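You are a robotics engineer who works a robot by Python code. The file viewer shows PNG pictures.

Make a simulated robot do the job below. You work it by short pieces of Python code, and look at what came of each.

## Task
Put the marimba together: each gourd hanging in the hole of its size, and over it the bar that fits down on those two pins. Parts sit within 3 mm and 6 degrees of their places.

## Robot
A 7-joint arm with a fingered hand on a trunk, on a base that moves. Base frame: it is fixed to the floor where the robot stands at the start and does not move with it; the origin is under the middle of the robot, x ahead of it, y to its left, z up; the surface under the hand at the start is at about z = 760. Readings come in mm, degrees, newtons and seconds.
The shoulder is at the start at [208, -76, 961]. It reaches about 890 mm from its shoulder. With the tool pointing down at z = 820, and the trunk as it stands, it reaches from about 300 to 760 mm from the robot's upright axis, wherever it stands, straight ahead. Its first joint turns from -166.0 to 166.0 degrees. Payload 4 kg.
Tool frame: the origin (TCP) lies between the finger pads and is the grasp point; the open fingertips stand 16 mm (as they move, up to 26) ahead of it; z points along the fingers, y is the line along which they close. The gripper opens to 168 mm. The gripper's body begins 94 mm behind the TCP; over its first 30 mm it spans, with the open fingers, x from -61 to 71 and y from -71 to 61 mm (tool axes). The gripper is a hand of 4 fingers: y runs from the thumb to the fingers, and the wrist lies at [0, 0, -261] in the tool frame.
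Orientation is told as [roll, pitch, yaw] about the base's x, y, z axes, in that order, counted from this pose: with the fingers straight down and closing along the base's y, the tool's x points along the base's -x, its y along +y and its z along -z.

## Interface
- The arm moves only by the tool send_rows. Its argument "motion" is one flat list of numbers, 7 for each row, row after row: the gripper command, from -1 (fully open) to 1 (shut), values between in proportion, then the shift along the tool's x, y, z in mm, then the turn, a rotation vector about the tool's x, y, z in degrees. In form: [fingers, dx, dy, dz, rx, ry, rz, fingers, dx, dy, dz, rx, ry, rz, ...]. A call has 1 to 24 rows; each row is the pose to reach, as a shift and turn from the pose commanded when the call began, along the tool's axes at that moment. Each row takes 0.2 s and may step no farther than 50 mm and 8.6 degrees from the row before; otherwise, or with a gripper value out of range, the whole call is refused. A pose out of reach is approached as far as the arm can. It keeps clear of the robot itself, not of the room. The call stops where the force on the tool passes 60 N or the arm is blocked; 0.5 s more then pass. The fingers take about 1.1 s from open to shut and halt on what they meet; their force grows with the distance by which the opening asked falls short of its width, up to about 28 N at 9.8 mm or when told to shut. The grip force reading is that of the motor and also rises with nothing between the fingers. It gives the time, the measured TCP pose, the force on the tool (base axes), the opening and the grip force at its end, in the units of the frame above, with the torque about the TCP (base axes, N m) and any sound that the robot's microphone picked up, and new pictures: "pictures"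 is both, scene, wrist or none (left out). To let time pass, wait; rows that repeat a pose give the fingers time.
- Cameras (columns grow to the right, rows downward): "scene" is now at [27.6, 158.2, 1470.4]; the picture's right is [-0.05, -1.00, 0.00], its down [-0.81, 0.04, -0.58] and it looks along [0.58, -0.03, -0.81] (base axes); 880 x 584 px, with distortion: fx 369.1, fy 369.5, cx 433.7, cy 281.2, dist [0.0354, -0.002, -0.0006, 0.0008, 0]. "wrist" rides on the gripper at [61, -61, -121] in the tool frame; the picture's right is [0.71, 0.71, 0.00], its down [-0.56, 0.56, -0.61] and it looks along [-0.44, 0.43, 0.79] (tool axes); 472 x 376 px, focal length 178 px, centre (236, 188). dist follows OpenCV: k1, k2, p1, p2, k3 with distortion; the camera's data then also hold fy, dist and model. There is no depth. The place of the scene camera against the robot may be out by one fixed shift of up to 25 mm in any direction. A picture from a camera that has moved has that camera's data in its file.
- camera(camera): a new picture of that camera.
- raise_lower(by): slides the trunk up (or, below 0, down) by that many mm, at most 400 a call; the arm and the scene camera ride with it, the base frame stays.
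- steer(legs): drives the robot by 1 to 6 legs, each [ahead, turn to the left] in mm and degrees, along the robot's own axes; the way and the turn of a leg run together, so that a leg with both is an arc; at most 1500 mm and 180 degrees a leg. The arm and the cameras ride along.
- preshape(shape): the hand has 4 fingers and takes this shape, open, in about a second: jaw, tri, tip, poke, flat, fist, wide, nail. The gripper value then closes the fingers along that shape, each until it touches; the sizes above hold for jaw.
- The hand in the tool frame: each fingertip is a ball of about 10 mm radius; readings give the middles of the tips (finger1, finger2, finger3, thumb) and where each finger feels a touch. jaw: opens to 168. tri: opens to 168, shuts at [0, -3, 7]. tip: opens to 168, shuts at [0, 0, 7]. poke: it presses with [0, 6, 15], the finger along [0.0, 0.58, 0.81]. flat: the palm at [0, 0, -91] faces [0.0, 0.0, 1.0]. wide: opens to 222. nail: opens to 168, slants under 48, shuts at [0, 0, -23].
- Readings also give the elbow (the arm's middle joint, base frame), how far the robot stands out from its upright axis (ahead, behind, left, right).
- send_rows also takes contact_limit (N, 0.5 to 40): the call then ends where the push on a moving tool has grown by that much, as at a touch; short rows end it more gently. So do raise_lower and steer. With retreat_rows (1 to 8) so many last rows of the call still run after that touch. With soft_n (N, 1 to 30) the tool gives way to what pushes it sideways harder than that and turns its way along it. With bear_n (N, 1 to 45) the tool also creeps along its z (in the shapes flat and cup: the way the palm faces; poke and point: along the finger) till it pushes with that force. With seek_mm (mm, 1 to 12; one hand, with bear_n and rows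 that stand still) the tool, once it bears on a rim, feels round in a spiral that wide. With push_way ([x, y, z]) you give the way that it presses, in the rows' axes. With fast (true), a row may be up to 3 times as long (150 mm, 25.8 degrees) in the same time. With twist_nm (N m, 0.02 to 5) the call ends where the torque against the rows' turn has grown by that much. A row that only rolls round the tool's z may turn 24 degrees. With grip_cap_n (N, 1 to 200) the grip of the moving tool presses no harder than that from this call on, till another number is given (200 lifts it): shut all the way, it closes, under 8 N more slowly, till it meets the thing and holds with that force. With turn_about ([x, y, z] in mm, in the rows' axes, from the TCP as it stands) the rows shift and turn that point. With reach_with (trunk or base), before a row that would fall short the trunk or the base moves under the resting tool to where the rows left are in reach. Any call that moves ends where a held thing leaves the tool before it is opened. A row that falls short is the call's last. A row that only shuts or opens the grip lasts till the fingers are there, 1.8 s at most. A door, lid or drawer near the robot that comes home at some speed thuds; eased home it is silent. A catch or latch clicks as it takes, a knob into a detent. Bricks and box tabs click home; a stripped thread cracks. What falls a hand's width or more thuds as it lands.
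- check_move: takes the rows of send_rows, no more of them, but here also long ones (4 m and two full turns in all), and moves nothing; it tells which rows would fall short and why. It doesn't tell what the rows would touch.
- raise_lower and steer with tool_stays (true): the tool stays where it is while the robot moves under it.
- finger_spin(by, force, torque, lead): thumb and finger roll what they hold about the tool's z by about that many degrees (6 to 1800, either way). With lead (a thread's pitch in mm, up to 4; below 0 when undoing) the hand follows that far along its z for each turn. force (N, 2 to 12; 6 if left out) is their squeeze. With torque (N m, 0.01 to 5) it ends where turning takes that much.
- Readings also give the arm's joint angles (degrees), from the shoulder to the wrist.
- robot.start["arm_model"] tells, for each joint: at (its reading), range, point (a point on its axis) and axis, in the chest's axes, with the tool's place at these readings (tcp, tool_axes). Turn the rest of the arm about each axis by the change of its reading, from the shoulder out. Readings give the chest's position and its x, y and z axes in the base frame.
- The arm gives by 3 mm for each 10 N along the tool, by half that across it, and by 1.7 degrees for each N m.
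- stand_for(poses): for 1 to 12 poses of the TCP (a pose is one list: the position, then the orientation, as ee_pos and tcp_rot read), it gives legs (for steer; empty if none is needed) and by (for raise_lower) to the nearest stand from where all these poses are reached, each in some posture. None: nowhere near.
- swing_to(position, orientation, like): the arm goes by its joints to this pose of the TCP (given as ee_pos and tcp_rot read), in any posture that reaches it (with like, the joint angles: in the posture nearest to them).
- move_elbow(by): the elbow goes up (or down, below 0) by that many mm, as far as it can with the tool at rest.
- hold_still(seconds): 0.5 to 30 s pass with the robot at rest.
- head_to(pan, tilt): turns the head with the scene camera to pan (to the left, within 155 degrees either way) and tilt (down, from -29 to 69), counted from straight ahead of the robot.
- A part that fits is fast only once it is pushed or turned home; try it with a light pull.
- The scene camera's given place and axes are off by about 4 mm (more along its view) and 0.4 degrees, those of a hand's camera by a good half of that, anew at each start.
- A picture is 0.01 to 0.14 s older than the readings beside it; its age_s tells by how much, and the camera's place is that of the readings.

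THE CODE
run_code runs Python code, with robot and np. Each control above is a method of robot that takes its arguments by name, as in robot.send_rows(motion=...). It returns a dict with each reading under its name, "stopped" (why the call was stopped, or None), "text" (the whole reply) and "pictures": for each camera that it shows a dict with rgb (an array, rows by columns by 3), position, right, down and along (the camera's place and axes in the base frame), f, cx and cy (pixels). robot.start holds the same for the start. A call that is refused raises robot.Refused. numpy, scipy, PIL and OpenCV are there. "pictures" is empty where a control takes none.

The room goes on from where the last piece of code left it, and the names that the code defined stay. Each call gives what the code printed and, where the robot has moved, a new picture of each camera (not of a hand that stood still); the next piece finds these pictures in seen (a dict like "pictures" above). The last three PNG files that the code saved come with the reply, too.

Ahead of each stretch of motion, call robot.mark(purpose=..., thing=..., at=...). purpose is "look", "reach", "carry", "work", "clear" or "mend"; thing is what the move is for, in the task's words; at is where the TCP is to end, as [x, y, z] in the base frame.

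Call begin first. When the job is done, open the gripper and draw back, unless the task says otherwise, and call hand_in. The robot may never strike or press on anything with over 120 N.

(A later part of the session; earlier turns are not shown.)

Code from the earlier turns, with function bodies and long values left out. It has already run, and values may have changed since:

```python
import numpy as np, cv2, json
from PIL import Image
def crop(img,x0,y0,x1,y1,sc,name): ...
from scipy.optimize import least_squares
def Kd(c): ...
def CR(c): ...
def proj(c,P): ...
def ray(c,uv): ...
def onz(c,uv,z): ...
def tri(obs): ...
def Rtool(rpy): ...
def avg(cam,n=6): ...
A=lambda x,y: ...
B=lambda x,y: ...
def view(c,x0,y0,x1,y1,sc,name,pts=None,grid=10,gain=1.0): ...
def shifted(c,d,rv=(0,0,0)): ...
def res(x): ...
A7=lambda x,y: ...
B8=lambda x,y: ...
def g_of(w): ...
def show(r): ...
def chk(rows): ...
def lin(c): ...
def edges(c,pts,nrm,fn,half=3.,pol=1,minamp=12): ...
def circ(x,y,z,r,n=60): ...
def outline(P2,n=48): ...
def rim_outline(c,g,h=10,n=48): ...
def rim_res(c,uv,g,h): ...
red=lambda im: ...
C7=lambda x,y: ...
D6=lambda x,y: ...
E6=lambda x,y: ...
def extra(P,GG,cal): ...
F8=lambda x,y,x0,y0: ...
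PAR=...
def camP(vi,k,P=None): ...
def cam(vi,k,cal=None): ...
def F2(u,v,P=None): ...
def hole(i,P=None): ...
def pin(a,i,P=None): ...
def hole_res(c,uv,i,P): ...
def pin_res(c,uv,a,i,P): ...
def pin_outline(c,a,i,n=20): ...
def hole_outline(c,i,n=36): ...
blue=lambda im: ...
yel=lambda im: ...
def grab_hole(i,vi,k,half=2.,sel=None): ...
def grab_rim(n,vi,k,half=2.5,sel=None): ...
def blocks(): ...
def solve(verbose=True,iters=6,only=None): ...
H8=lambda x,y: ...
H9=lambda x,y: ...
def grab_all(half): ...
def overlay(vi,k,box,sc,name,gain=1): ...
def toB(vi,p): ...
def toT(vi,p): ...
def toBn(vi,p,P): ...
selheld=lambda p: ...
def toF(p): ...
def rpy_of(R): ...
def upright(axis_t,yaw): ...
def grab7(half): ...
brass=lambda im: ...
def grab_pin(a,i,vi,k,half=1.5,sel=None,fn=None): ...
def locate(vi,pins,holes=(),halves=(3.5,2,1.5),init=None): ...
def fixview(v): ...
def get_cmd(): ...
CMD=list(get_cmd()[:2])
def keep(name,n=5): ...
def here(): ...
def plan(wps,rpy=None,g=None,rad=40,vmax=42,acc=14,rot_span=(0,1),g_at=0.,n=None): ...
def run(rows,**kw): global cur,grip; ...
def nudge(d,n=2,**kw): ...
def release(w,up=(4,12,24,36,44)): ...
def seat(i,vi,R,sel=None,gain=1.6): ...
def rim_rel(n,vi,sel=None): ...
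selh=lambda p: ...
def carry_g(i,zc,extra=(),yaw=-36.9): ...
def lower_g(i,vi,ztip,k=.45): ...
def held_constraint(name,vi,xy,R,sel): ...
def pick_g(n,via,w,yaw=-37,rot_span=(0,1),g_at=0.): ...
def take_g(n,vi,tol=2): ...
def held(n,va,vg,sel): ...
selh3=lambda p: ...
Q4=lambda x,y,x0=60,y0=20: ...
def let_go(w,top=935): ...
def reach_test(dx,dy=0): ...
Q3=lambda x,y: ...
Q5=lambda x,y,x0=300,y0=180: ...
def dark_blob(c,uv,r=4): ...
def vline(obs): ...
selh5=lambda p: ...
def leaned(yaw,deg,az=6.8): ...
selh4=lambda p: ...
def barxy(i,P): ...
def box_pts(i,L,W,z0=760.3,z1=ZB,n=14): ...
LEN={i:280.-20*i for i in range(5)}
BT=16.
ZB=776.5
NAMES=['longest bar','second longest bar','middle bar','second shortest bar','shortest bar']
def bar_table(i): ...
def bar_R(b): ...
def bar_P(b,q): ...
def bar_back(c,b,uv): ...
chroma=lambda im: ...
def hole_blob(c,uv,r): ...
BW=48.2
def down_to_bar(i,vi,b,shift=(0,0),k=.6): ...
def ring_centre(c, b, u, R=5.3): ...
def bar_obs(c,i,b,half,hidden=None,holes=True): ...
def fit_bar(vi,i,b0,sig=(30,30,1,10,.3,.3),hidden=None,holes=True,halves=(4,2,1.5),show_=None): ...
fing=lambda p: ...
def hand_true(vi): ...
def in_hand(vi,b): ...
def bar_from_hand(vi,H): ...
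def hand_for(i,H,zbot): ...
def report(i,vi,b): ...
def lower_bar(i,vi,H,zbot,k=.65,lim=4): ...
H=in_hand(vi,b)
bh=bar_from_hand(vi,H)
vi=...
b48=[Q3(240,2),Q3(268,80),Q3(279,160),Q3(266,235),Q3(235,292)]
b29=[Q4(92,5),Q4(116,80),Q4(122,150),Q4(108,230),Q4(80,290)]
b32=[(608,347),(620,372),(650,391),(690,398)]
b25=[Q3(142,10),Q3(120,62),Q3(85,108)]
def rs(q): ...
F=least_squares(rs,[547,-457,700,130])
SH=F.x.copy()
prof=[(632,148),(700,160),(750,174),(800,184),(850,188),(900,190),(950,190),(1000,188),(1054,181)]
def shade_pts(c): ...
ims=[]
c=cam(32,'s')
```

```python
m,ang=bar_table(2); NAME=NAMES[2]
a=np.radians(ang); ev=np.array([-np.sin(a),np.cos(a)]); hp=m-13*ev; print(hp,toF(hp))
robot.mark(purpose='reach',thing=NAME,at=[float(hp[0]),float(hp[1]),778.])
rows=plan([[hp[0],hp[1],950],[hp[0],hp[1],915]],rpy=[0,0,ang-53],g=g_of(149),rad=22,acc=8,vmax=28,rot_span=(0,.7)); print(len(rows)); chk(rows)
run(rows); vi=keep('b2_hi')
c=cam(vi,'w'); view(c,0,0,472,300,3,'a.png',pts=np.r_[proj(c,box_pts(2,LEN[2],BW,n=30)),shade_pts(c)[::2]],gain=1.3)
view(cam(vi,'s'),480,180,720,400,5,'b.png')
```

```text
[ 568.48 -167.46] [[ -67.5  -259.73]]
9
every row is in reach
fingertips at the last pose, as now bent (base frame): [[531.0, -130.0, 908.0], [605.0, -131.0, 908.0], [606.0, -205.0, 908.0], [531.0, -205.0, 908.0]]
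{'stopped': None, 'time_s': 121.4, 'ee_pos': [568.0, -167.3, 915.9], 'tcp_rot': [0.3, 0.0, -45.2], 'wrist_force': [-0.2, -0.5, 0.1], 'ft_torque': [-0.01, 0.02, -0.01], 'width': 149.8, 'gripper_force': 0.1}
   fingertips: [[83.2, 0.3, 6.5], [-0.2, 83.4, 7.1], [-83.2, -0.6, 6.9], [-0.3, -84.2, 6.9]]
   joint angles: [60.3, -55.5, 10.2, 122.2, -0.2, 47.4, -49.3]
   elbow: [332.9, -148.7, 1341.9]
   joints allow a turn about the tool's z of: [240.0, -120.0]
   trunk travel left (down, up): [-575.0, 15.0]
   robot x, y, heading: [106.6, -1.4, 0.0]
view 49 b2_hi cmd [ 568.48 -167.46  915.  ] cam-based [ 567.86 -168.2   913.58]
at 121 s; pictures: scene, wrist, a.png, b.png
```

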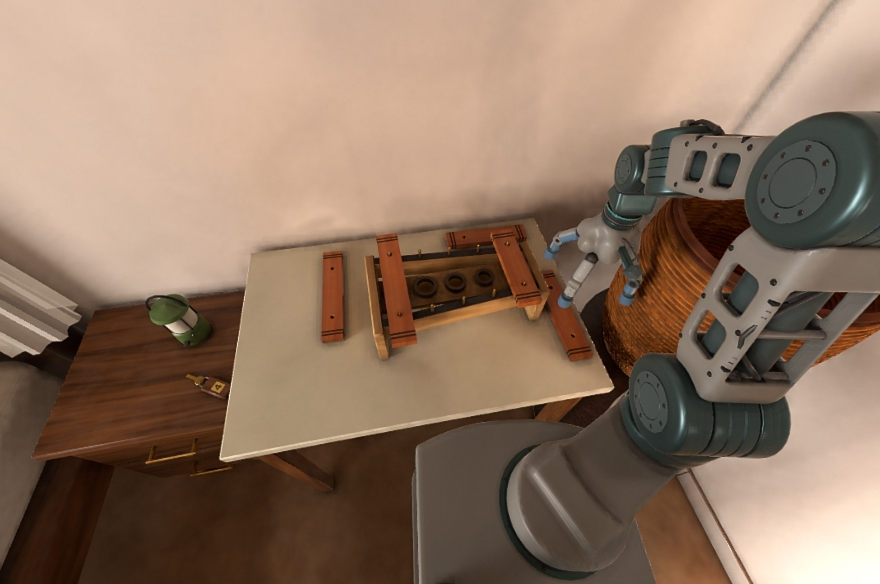

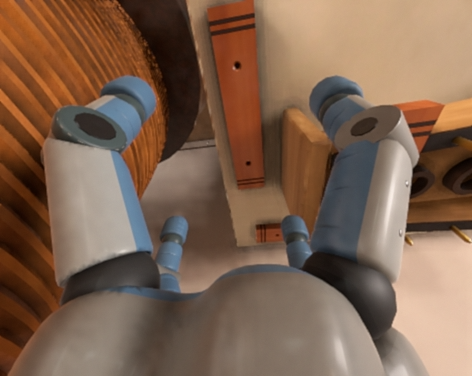

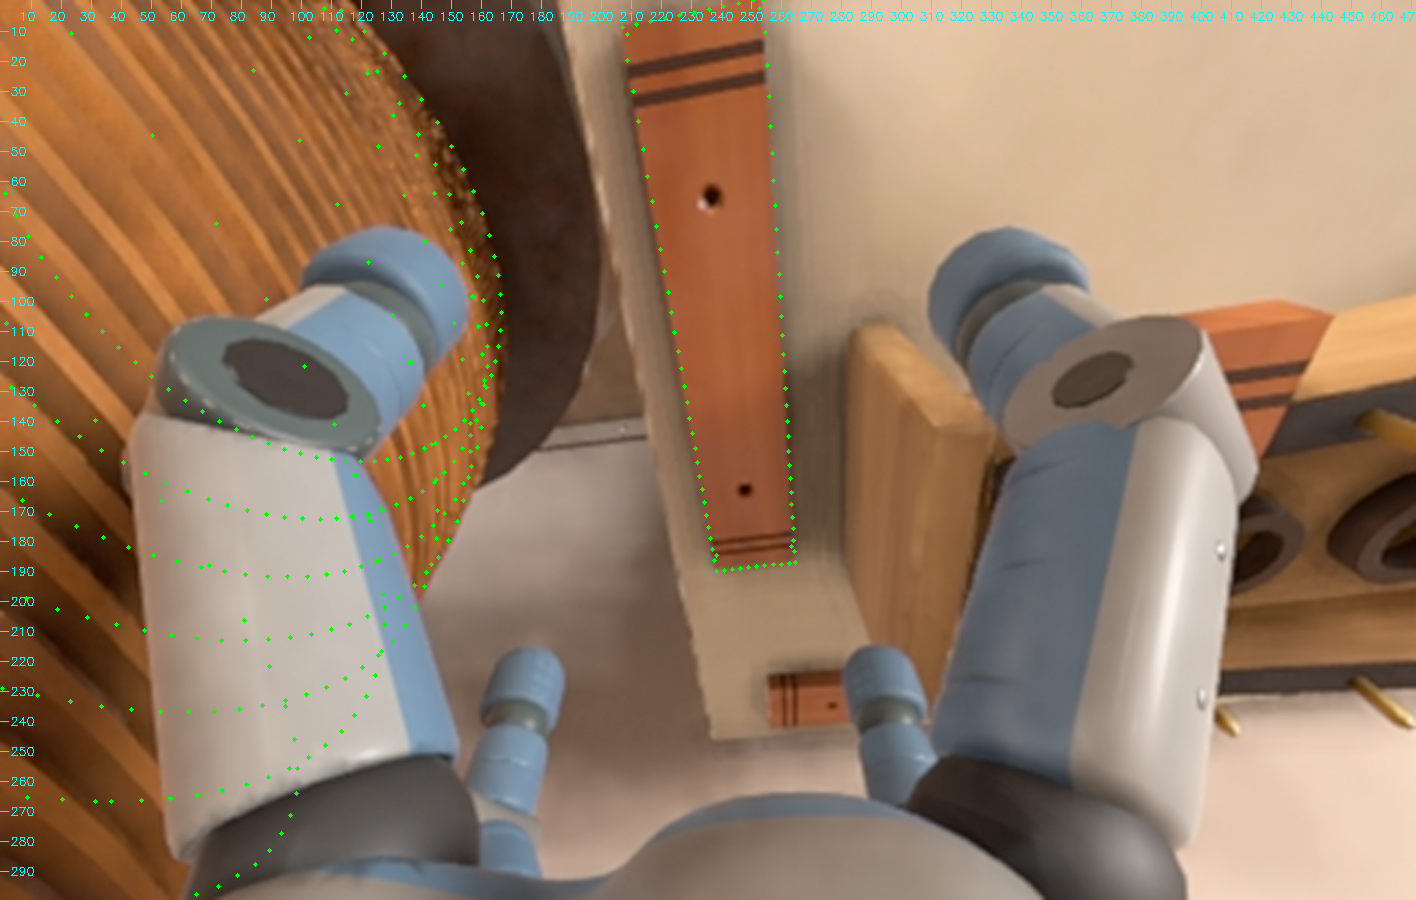

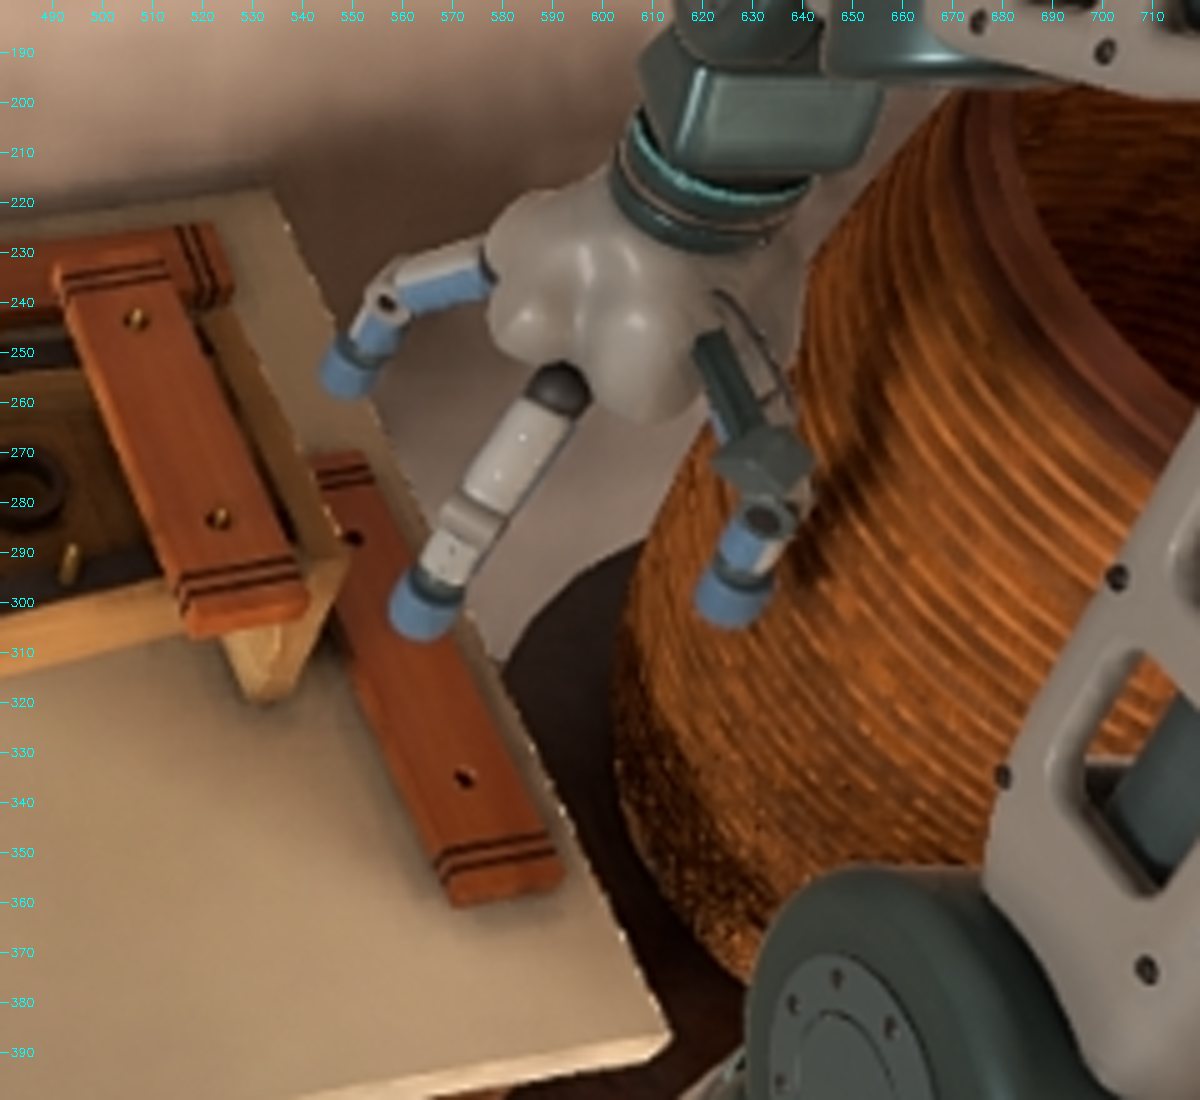

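```python
b=fit_bar(49,2,[*m,ZB,ang,0,0]); d=b[:2]-13*ev-toBn(49,[0,0,0],PAR)[:2]; print(d)
p=here()+np.r_[.5*d,0]; p[2]=ZB+2.4
rows=plan([[p[0],p[1],895],p],rad=10,acc=5,vmax=10); print(len(rows)); chk(rows)
run(rows,contact_limit=3); vi=keep('b2_at')
c=cam(vi,'w'); view(c,0,0,472,300,3,'a.png',pts=proj(c,box_pts(2,LEN[2],BW,n=30)),gain=1.3)
view(cam(vi,'s'),480,200,720,420,5,'b.png')
```

```text
bar 2 [ 565.37 -155.45  776.59    8.05    0.01   -0.  ] {-1: (62, -0.02, 0.12), 1: (61, -0.0, 0.12), ('st', 1): (7, 0.01, 0.13), ('h', -1): [-0.4, 0.1]}
[-0.68 -0.13]
15
every row is in reach
fingertips at the last pose, as now bent (base frame): [[509.0, -109.0, 772.0], [627.0, -108.0, 772.0], [627.0, -227.0, 772.0], [509.0, -227.0, 772.0]]
{'stopped': None, 'time_s': 127.3, 'ee_pos': [568.2, -166.7, 777.3], 'tcp_rot': [0.3, 0.0, -45.2], 'wrist_force': [-0.6, -1.0, 0.8], 'ft_torque': [0.03, 0.03, -0.04], 'width': 149.8, 'gripper_force': 0.1}
   fingertips: [[83.2, 0.3, 6.5], [-0.2, 83.4, 7.1], [-83.2, -0.6, 6.9], [-0.3, -84.2, 6.9]]
   joint angles: [61.1, -56.9, 33.7, 123.7, -0.1, 22.5, -49.0]
   elbow: [423.3, -156.3, 1289.6]
   joints allow a turn about the tool's z of: [240.0, -120.0]
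   trunk travel left (down, up): [-575.0, 15.0]
   robot x, y, heading: [106.6, -1.4, 0.0]
view 50 b2_at cmd [ 568.14 -167.52  778.9 ] cam-based [ 567.99 -167.53  776.97]
at 127 s; pictures: scene, wrist, a.png, b.png
```

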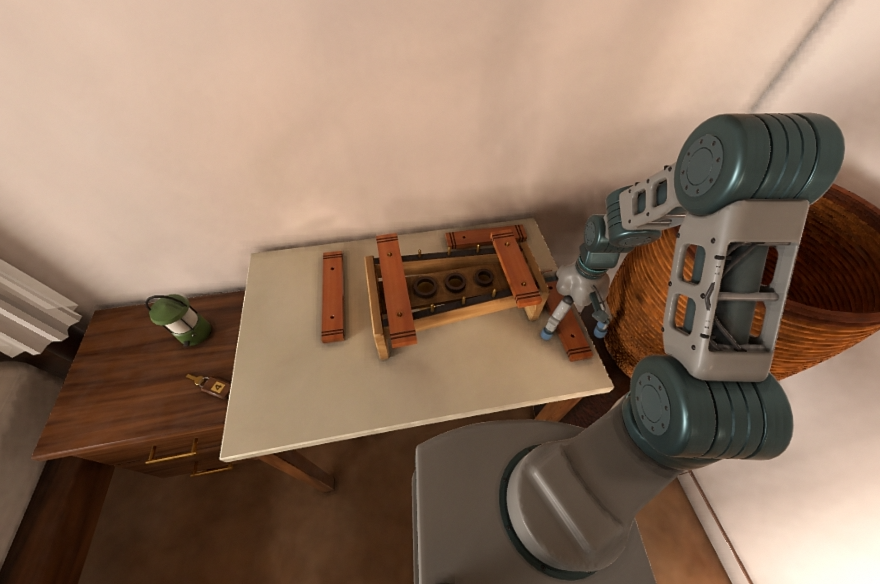

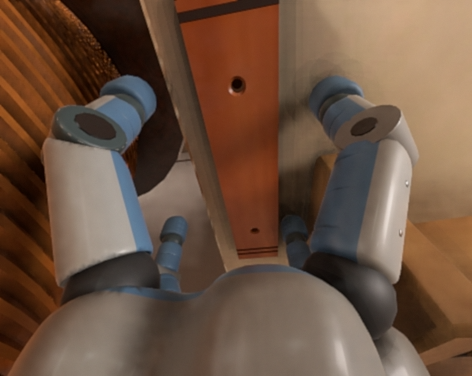

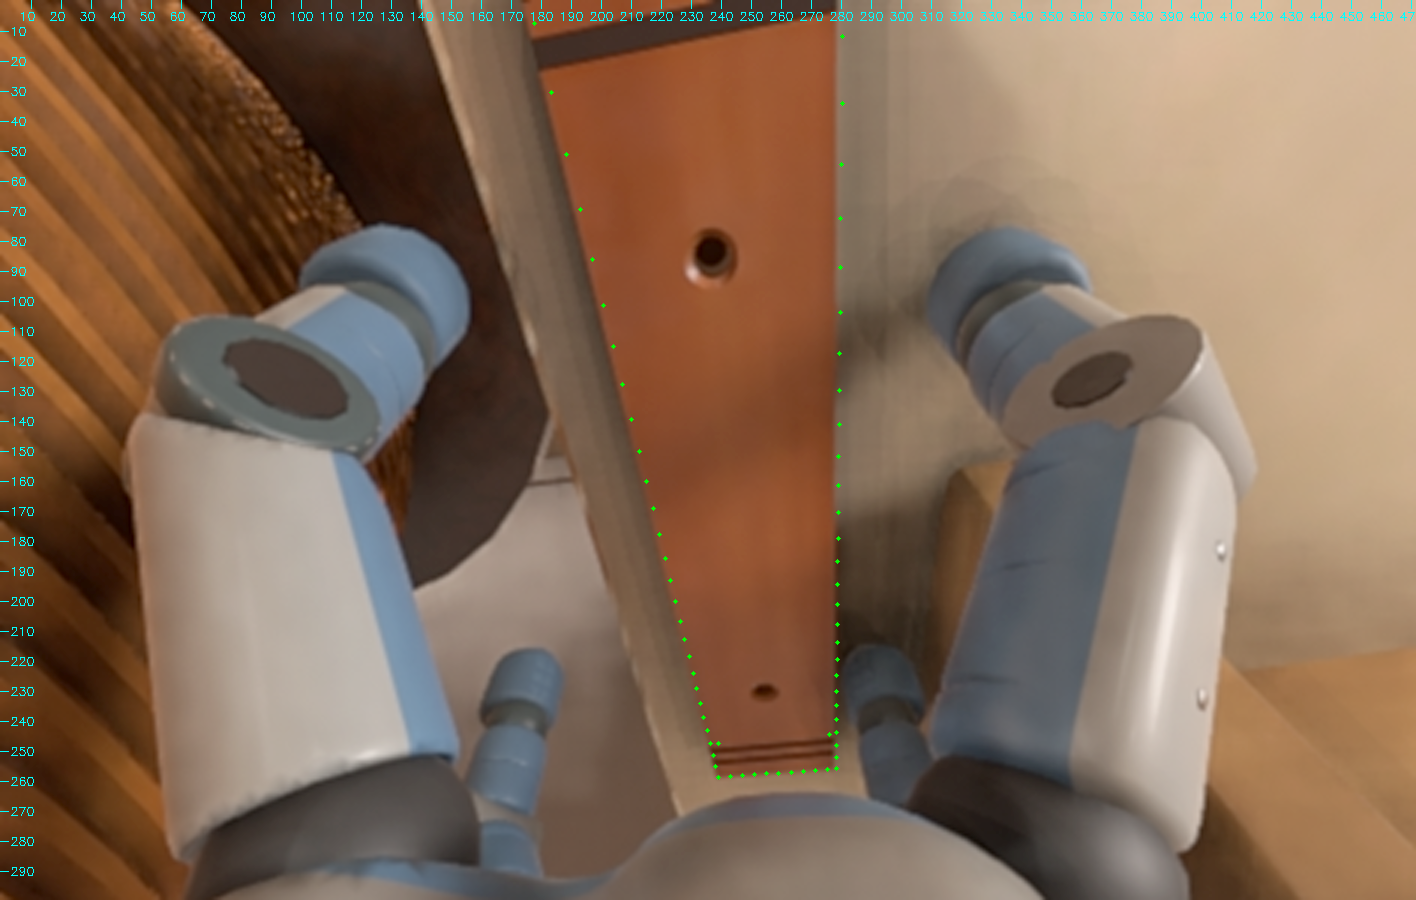

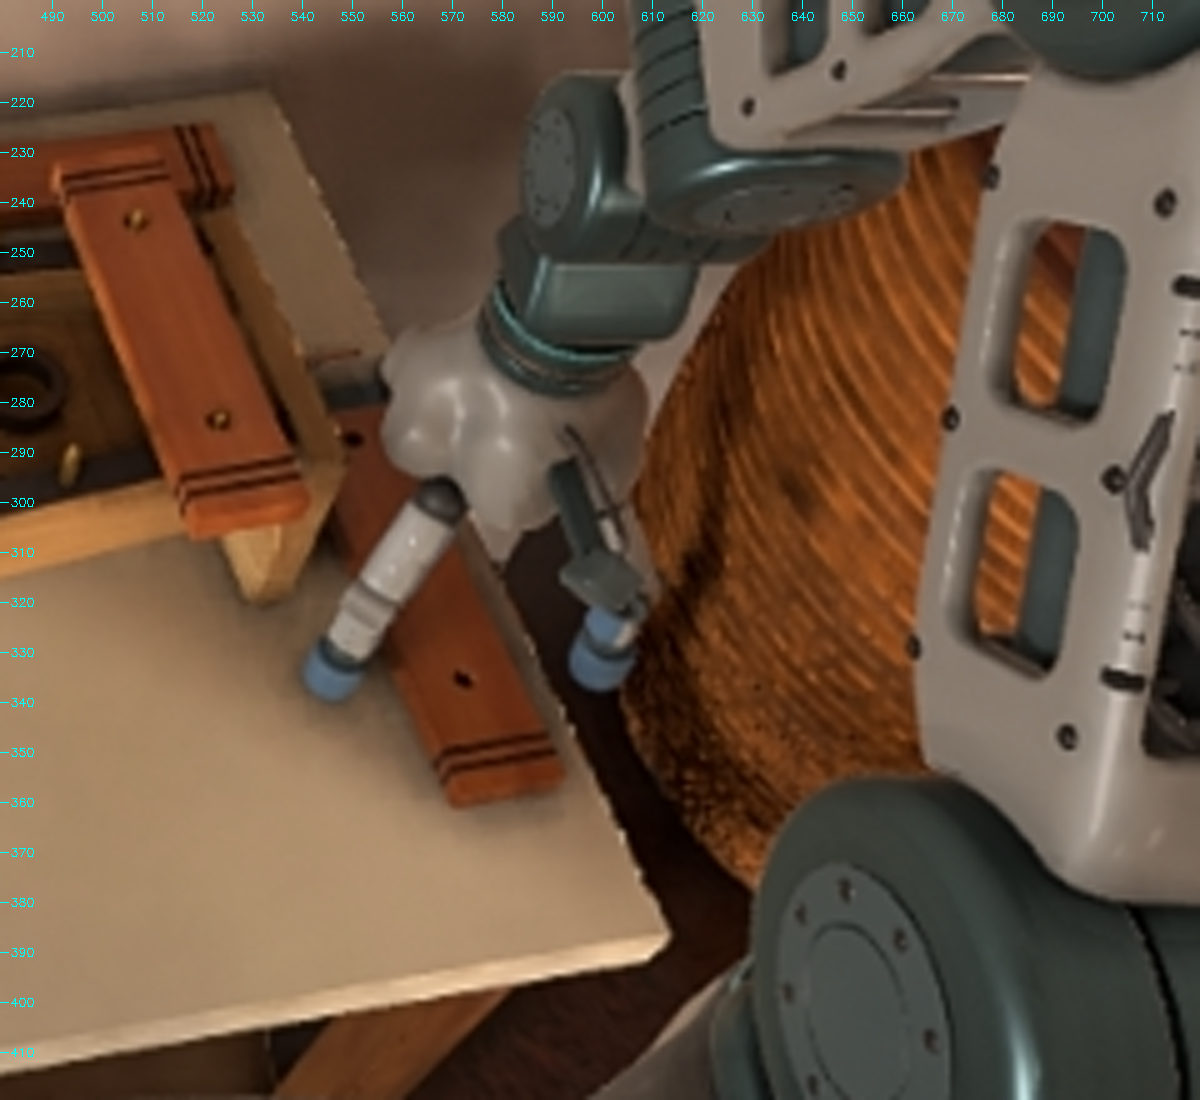

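```python
R=CMD[1]
run([[1,*(R.T@[0,0,1.0]),0,0,0]]+[[1,*(R.T@[0,0,1.0]),0,0,0]],grip_cap_n=7)
vi=keep('b2_grip0')
c=cam(vi,'w'); view(c,0,0,472,300,3,'a.png',gain=1.3)
```

```text
{'stopped': None, 'time_s': 128.2, 'ee_pos': [568.4, -166.8, 779.7], 'tcp_rot': [0.3, -0.1, -45.2], 'wrist_force': [-0.1, 0.7, 0.8], 'ft_torque': [0.03, -0.02, 0.01], 'width': 133.5, 'gripper_force': 0.1}
   fingertips: [[77.5, -0.1, 7.2], [-0.7, 75.0, 7.1], [-74.6, -0.2, 6.1], [0.2, -74.7, 7.0]]
   touch: [-, [-7.1, 70.0, 6.2], -, -]
   joint angles: [61.1, -56.9, 33.4, 123.7, -0.1, 22.7, -49.0]
   elbow: [424.4, -154.9, 1288.1]
   joints allow a turn about the tool's z of: [240.0, -120.0]
   trunk travel left (down, up): [-575.0, 15.0]
   robot x, y, heading: [106.6, -1.4, 0.0]
view 51 b2_grip0 cmd [ 568.14 -167.52  779.9 ] cam-based [ 566.99 -167.28  779.1 ]
at 130 s; pictures: scene, wrist, a.png
```

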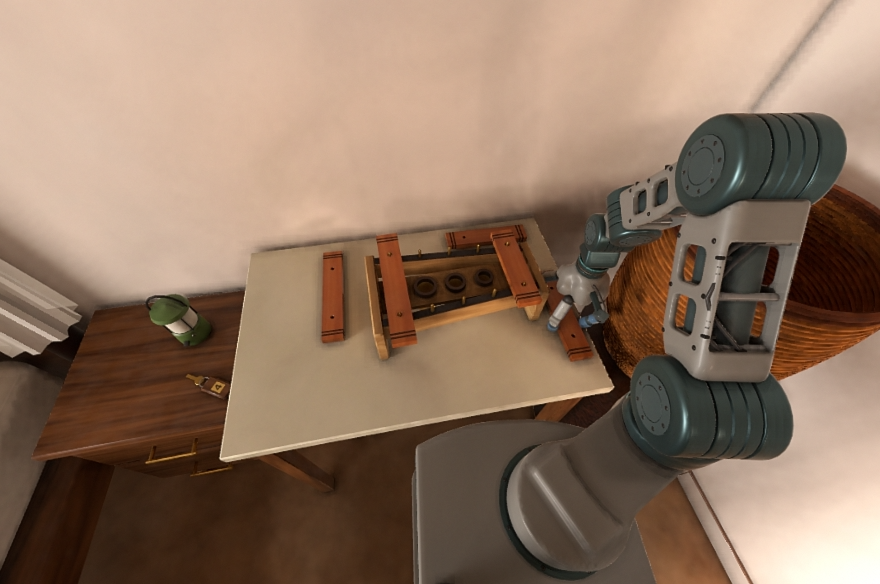

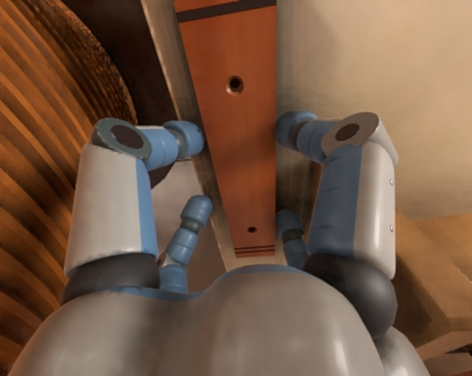

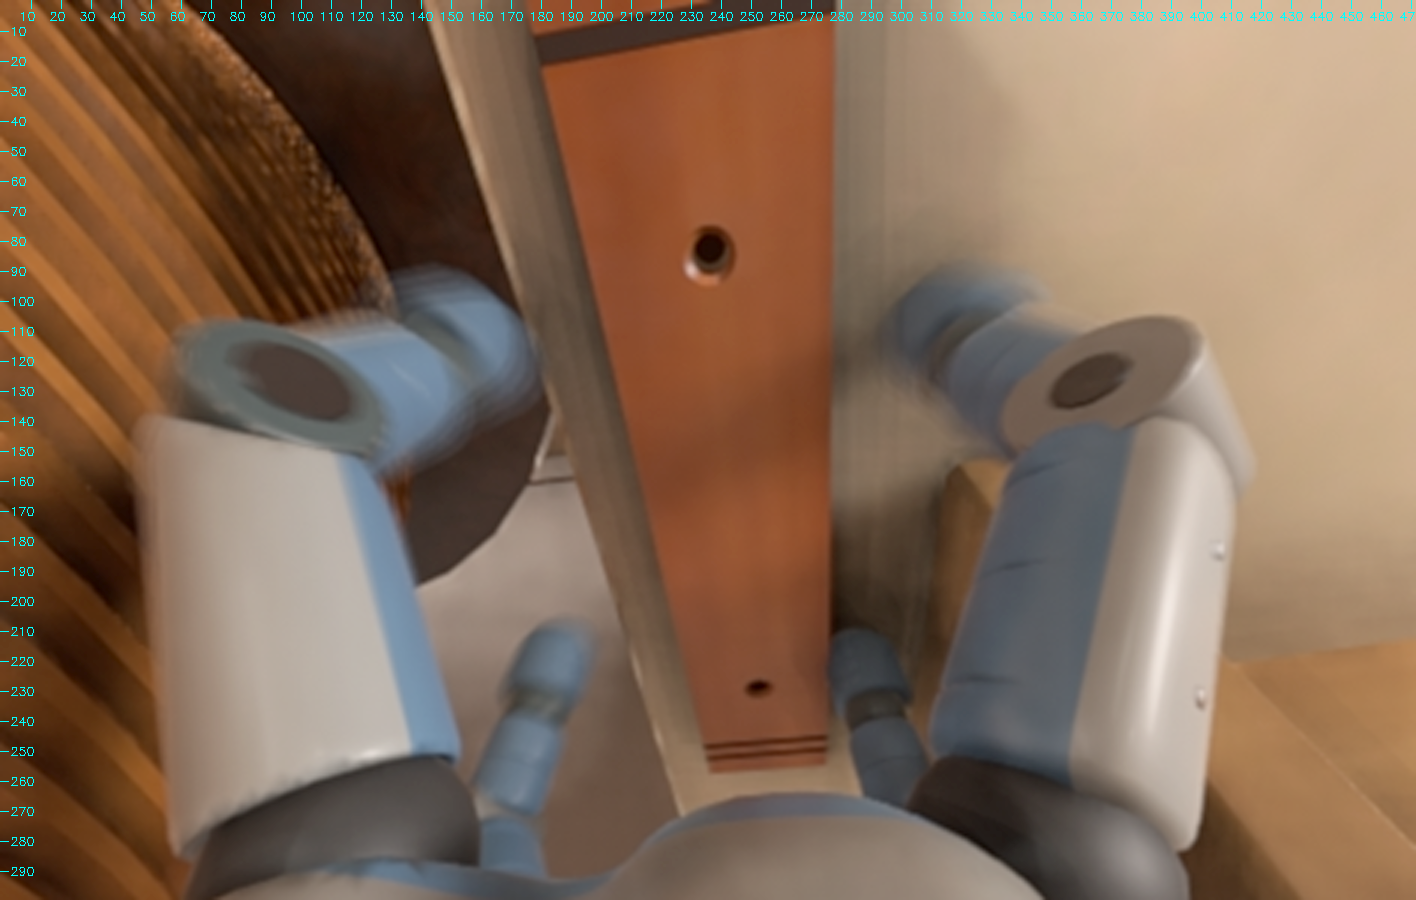

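```python
run([[1,0,0,0,0,0,0]],grip_cap_n=15)
vi=keep('b2_grip')
c=cam(vi,'w'); view(c,0,0,472,300,3,'a.png',gain=1.3)
```

```text
{'stopped': None, 'time_s': 131.3, 'ee_pos': [568.4, -166.8, 779.7], 'tcp_rot': [0.3, -0.1, -45.2], 'wrist_force': [0.1, -0.5, 0.2], 'ft_torque': [0.04, -0.02, -0.01], 'width': 70.9, 'gripper_force': 0.0}
   mean force: [0.06, -0.09, -0.05]
   fingertips: [[54.9, 0.6, 7.3], [-0.8, 73.2, 7.2], [-31.1, 0.3, 6.7], [0.5, -38.1, 7.0]]
   joint angles: [61.1, -56.9, 33.4, 123.7, -0.1, 22.7, -49.0]
   elbow: [424.4, -154.9, 1288.1]
   joints allow a turn about the tool's z of: [240.0, -120.0]
   trunk travel left (down, up): [-575.0, 15.0]
   robot x, y, heading: [106.6, -1.4, 0.0]
view 52 b2_grip cmd [ 568.14 -167.52  779.9 ] cam-based [ 567.11 -167.41  779.12]
at 132 s; pictures: scene, wrist, a.png
```

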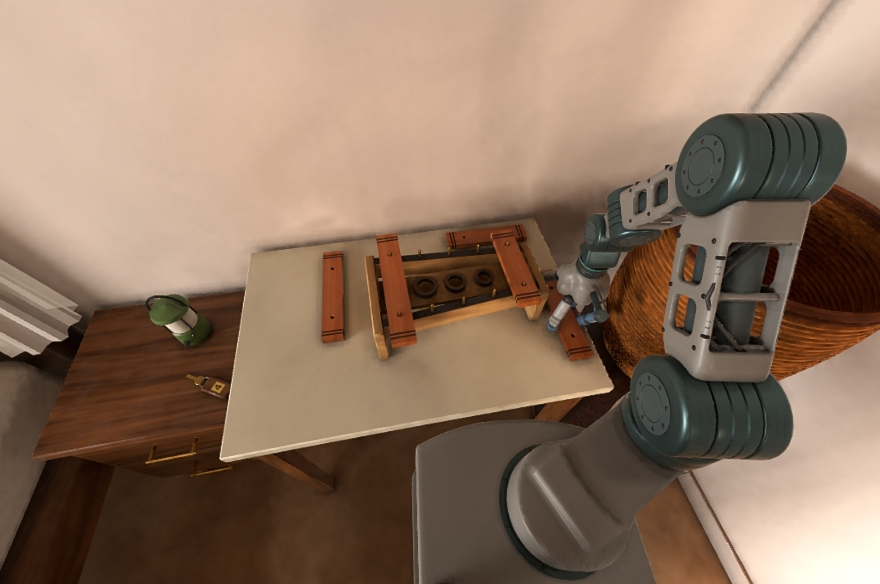

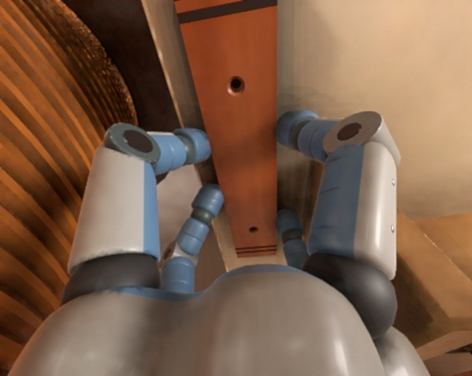

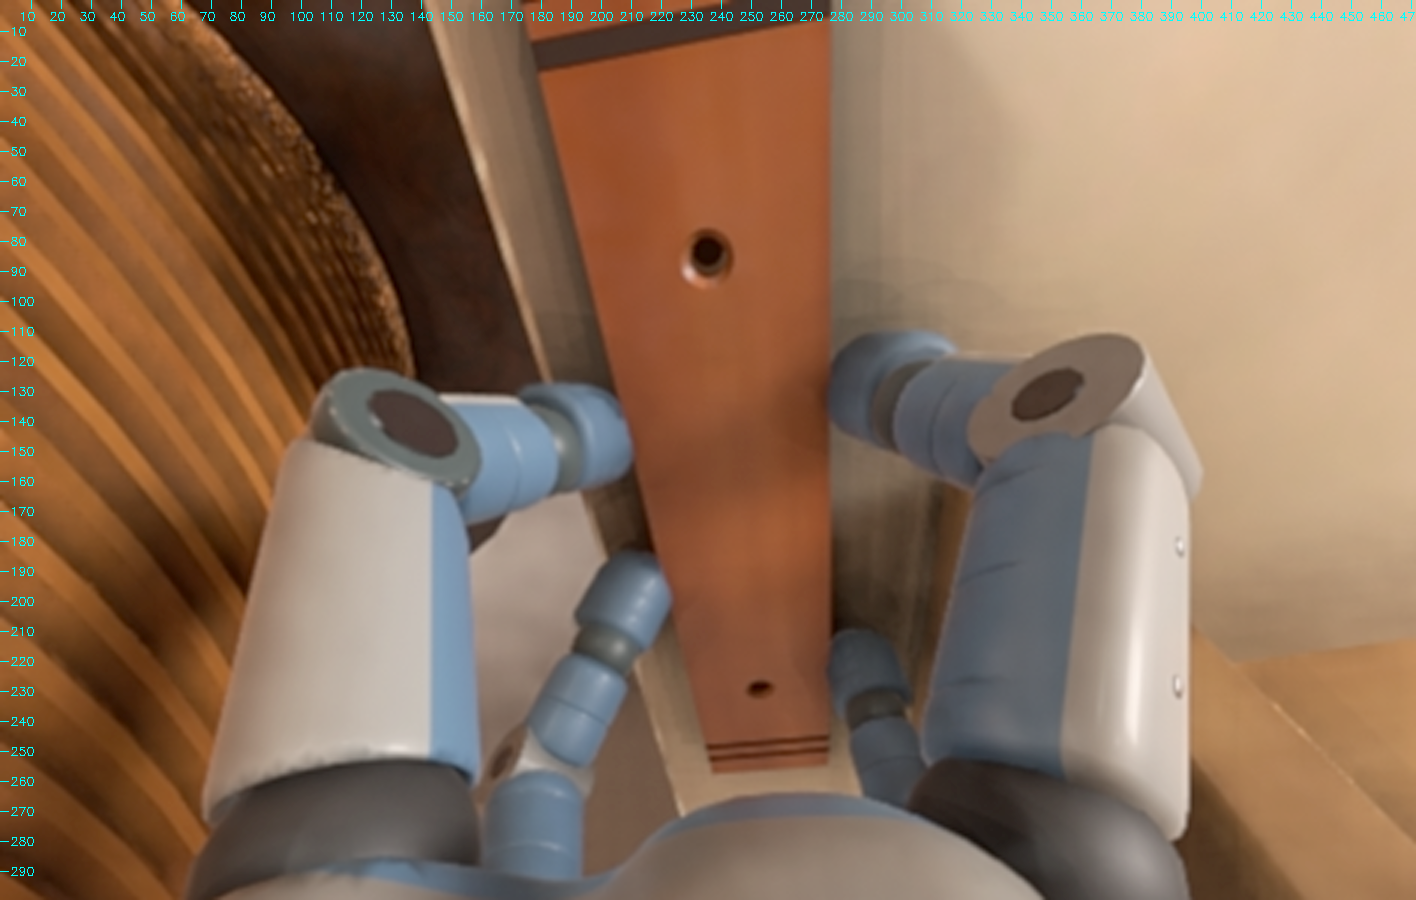

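```python
cur=robot.hold_still(seconds=0.5); show(cur)
vi=keep('b2_grip2')
c=cam(vi,'w'); view(c,0,0,472,300,3,'a.png',gain=1.3)
```

```text
{'stopped': None, 'time_s': 132.2, 'ee_pos': [568.3, -166.8, 779.5], 'tcp_rot': [0.2, -0.1, -44.9], 'wrist_force': [0.3, 1.0, 0.9], 'ft_torque': [0.07, -0.02, 0.01], 'width': 66.1, 'gripper_force': 14.7}
   mean force: [0.18, 0.21, -0.05]
   fingertips: [[53.3, -0.3, 6.8], [0.2, 66.6, 7.3], [-25.0, 0.5, 6.7], [-0.7, -32.0, 4.6]]
   touch: [[48.0, -4.2, 6.9], [-5.4, 63.1, 7.6], [-20.0, 3.5, 6.0], [4.5, -27.8, 5.0]]
   joint angles: [61.1, -56.9, 33.4, 123.7, -0.2, 22.6, -49.0]
   elbow: [424.4, -154.9, 1288.1]
   trunk travel left (down, up): [-575.0, 15.0]
   robot x, y, heading: [106.6, -1.4, 0.0]
view 53 b2_grip2 cmd [ 568.14 -167.52  779.9 ] cam-based [ 566.93 -167.11  778.93]
at 132 s; pictures: scene, wrist, a.png
```

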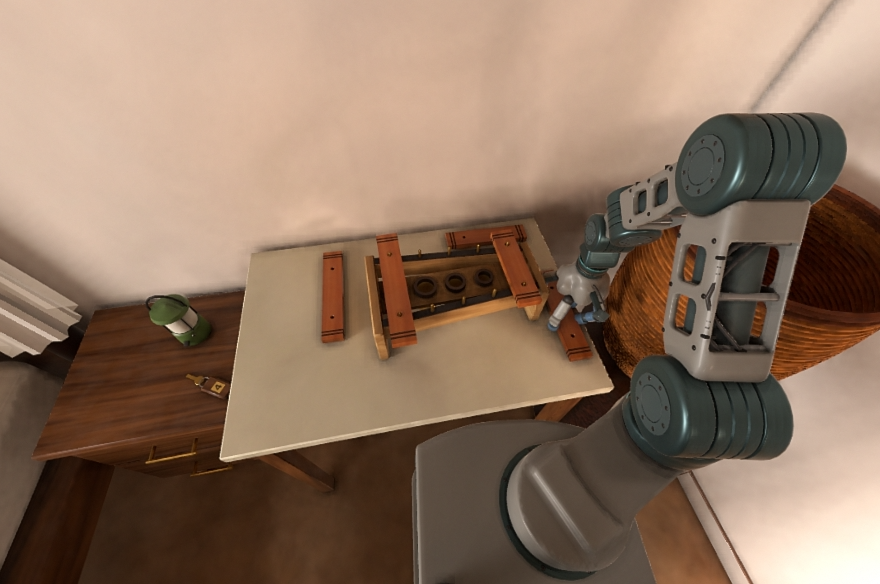

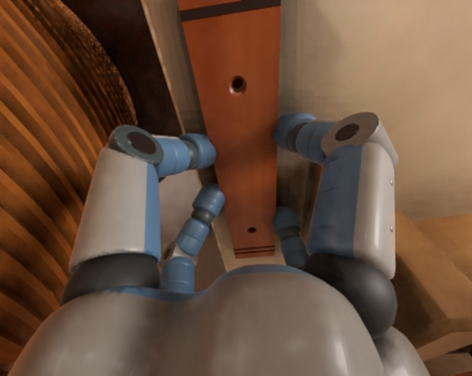

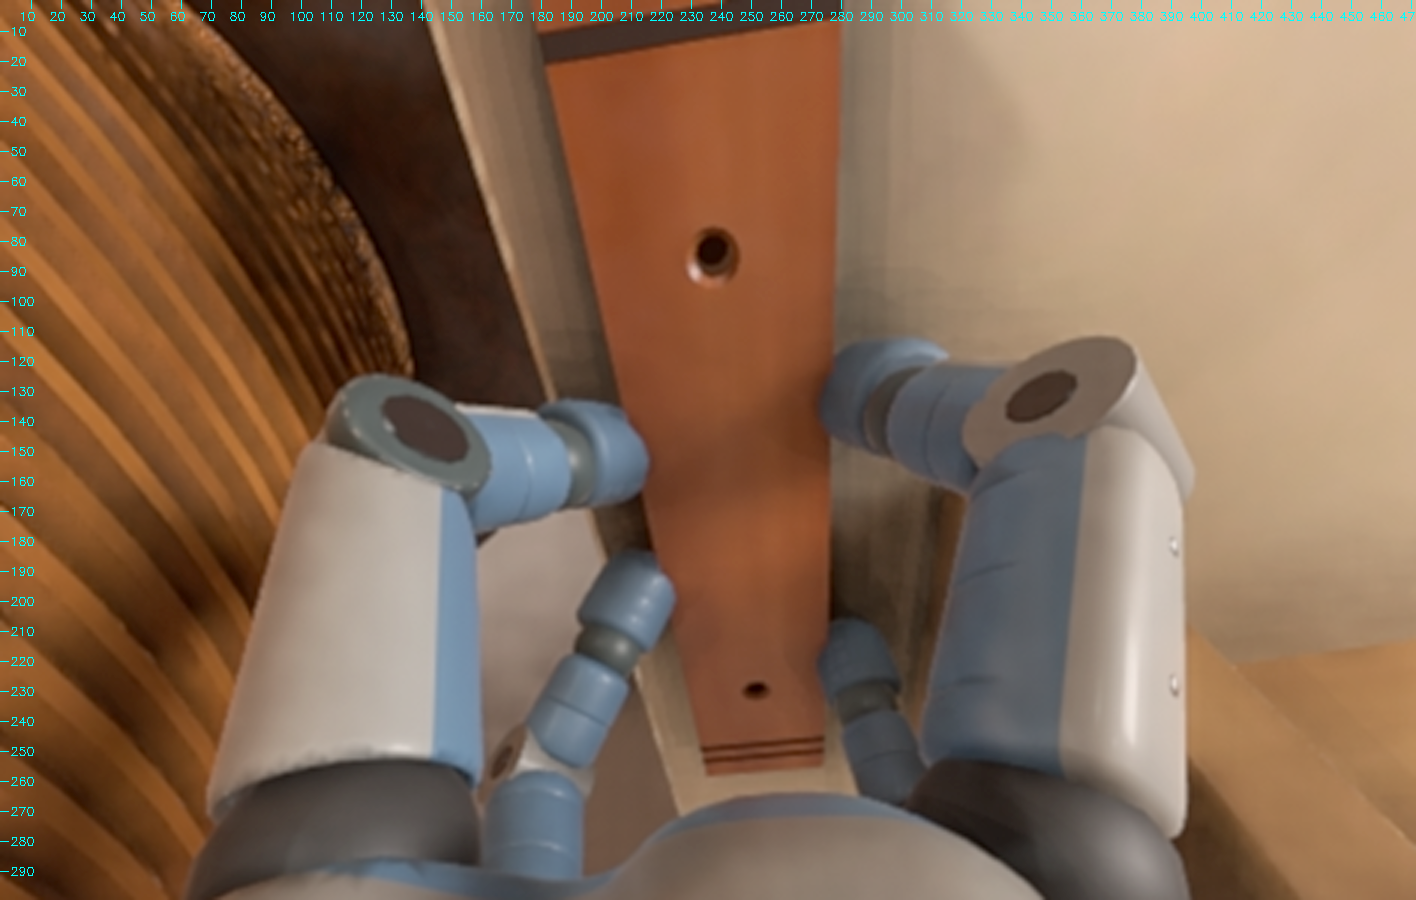

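```python
fing2=lambda p:((p[:,0]>250)&(((p[:,1]>108)&(p[:,1]<152))|((p[:,1]>202)&(p[:,1]<238))))|((p[:,0]<240)&(((p[:,1]>130)&(p[:,1]<170))|((p[:,1]>180)&(p[:,1]<214))))
b=fit_bar(53,2,[*m,ZB,ang-1.5,0,0],sig=(30,30,3,10,.5,.2),hidden=fing2,halves=(5,3,2,1.5),show_='a.png'); H=in_hand(53,b); print(H)
pt,Rt=hand_for(2,H,917); p=here(); print(pt,rpy_of(Rt),toF(pt))
robot.mark(purpose='carry',thing=NAME,at=[float(pt[0]),float(pt[1]),904.])
rows=plan([[p[0],p[1],960],[pt[0],pt[1],960],pt+[0,0,.8]],rpy=rpy_of(Rt),rad=[32,22],rot_span=(.4,.9),acc=7,vmax=32); print(len(rows)); chk(rows)
run(rows); vi=keep('b2_near')
locate(vi,[('n',i,None) for i in (1,3)])
bh=bar_from_hand(vi,H); report(2,vi,bh)
b=fit_bar(vi,2,bh,sig=(1,1,1,1,.5,.2),hidden=fing2,holes=True,halves=(2,1.5),show_='b.png'); report(2,vi,b)
overlay(vi,'w',(0,0,472,280),3,'c.png')
```

```text
bar 2 [ 565.93 -156.32  777.81    6.8     0.18   -0.  ] {-1: (38, 0.01, 0.21), 1: (35, 0.02, 0.24), ('st', 1): (7, -0.02, 0.22), ('h', -1): [0.4, -0.1]}
(array([8.35, 6.9 , 1.13]), array([[-0.62,  0.79, -0.  ],
       [ 0.79,  0.62,  0.01],
       [ 0.01,  0.  , -1.  ]]))
[598.93  88.55 934.12] [  0.35  -0.22 -43.56] [[ -0.29 -10.84]]
18
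every row is in reach
fingertips at the last pose, as now bent (base frame): [[560.0, 125.0, 928.0], [645.0, 137.0, 928.0], [617.0, 71.0, 929.0], [577.0, 65.0, 930.0]]
{'stopped': None, 'time_s': 136.3, 'ee_pos': [598.1, 88.6, 934.4], 'tcp_rot': [0.3, -0.1, -43.5], 'wrist_force': [-0.5, -0.4, -1.8], 'ft_torque': [0.02, -0.02, 0.01], 'width': 64.5, 'gripper_force': 15.2}
   fingertips: [[53.3, -0.3, 6.8], [0.2, 66.6, 7.3], [-25.0, 0.5, 6.7], [-0.5, -32.3, 7.1]]
   touch: [[48.7, -4.4, 5.3], [-4.4, 61.7, 7.0], [-19.7, 3.9, 5.8], [5.4, -28.2, 6.3]]
   joint angles: [34.7, -66.7, 12.9, 114.2, 0.1, 52.6, -14.4]
   elbow: [386.4, -43.7, 1338.6]
   joints allow a turn about the tool's z of: [190.0, -160.0]
   trunk travel left (down, up): [-575.0, 15.0]
   robot x, y, heading: [106.6, -1.4, 0.0]
view 54 b2_near cmd [598.93  88.55 934.92] cam-based [598.85  89.43 934.28]
pose error [-0.55  0.11 -0.97  0.   -0.    0.02]
n hole minus pin (u,v) [-0.47  1.19] bottom z 916.2
f hole minus pin (u,v) [-0.47  1.  ] bottom z 916.2
bar 2 [597.13 100.13 931.64   8.09  -0.16   0.06] {-1: (34, 0.15, 0.31), 1: (35, -0.16, 0.47), ('st', 1): (7, 0.15, 0.17), ('h', -1): [0.3, 0.1]}
n hole minus pin (u,v) [-0.35  1.19] bottom z 915.5
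f hole minus pin (u,v) [-0.35  0.62] bottom z 915.8
at 136 s; pictures: scene, wrist, a.png, b.png, c.png
```

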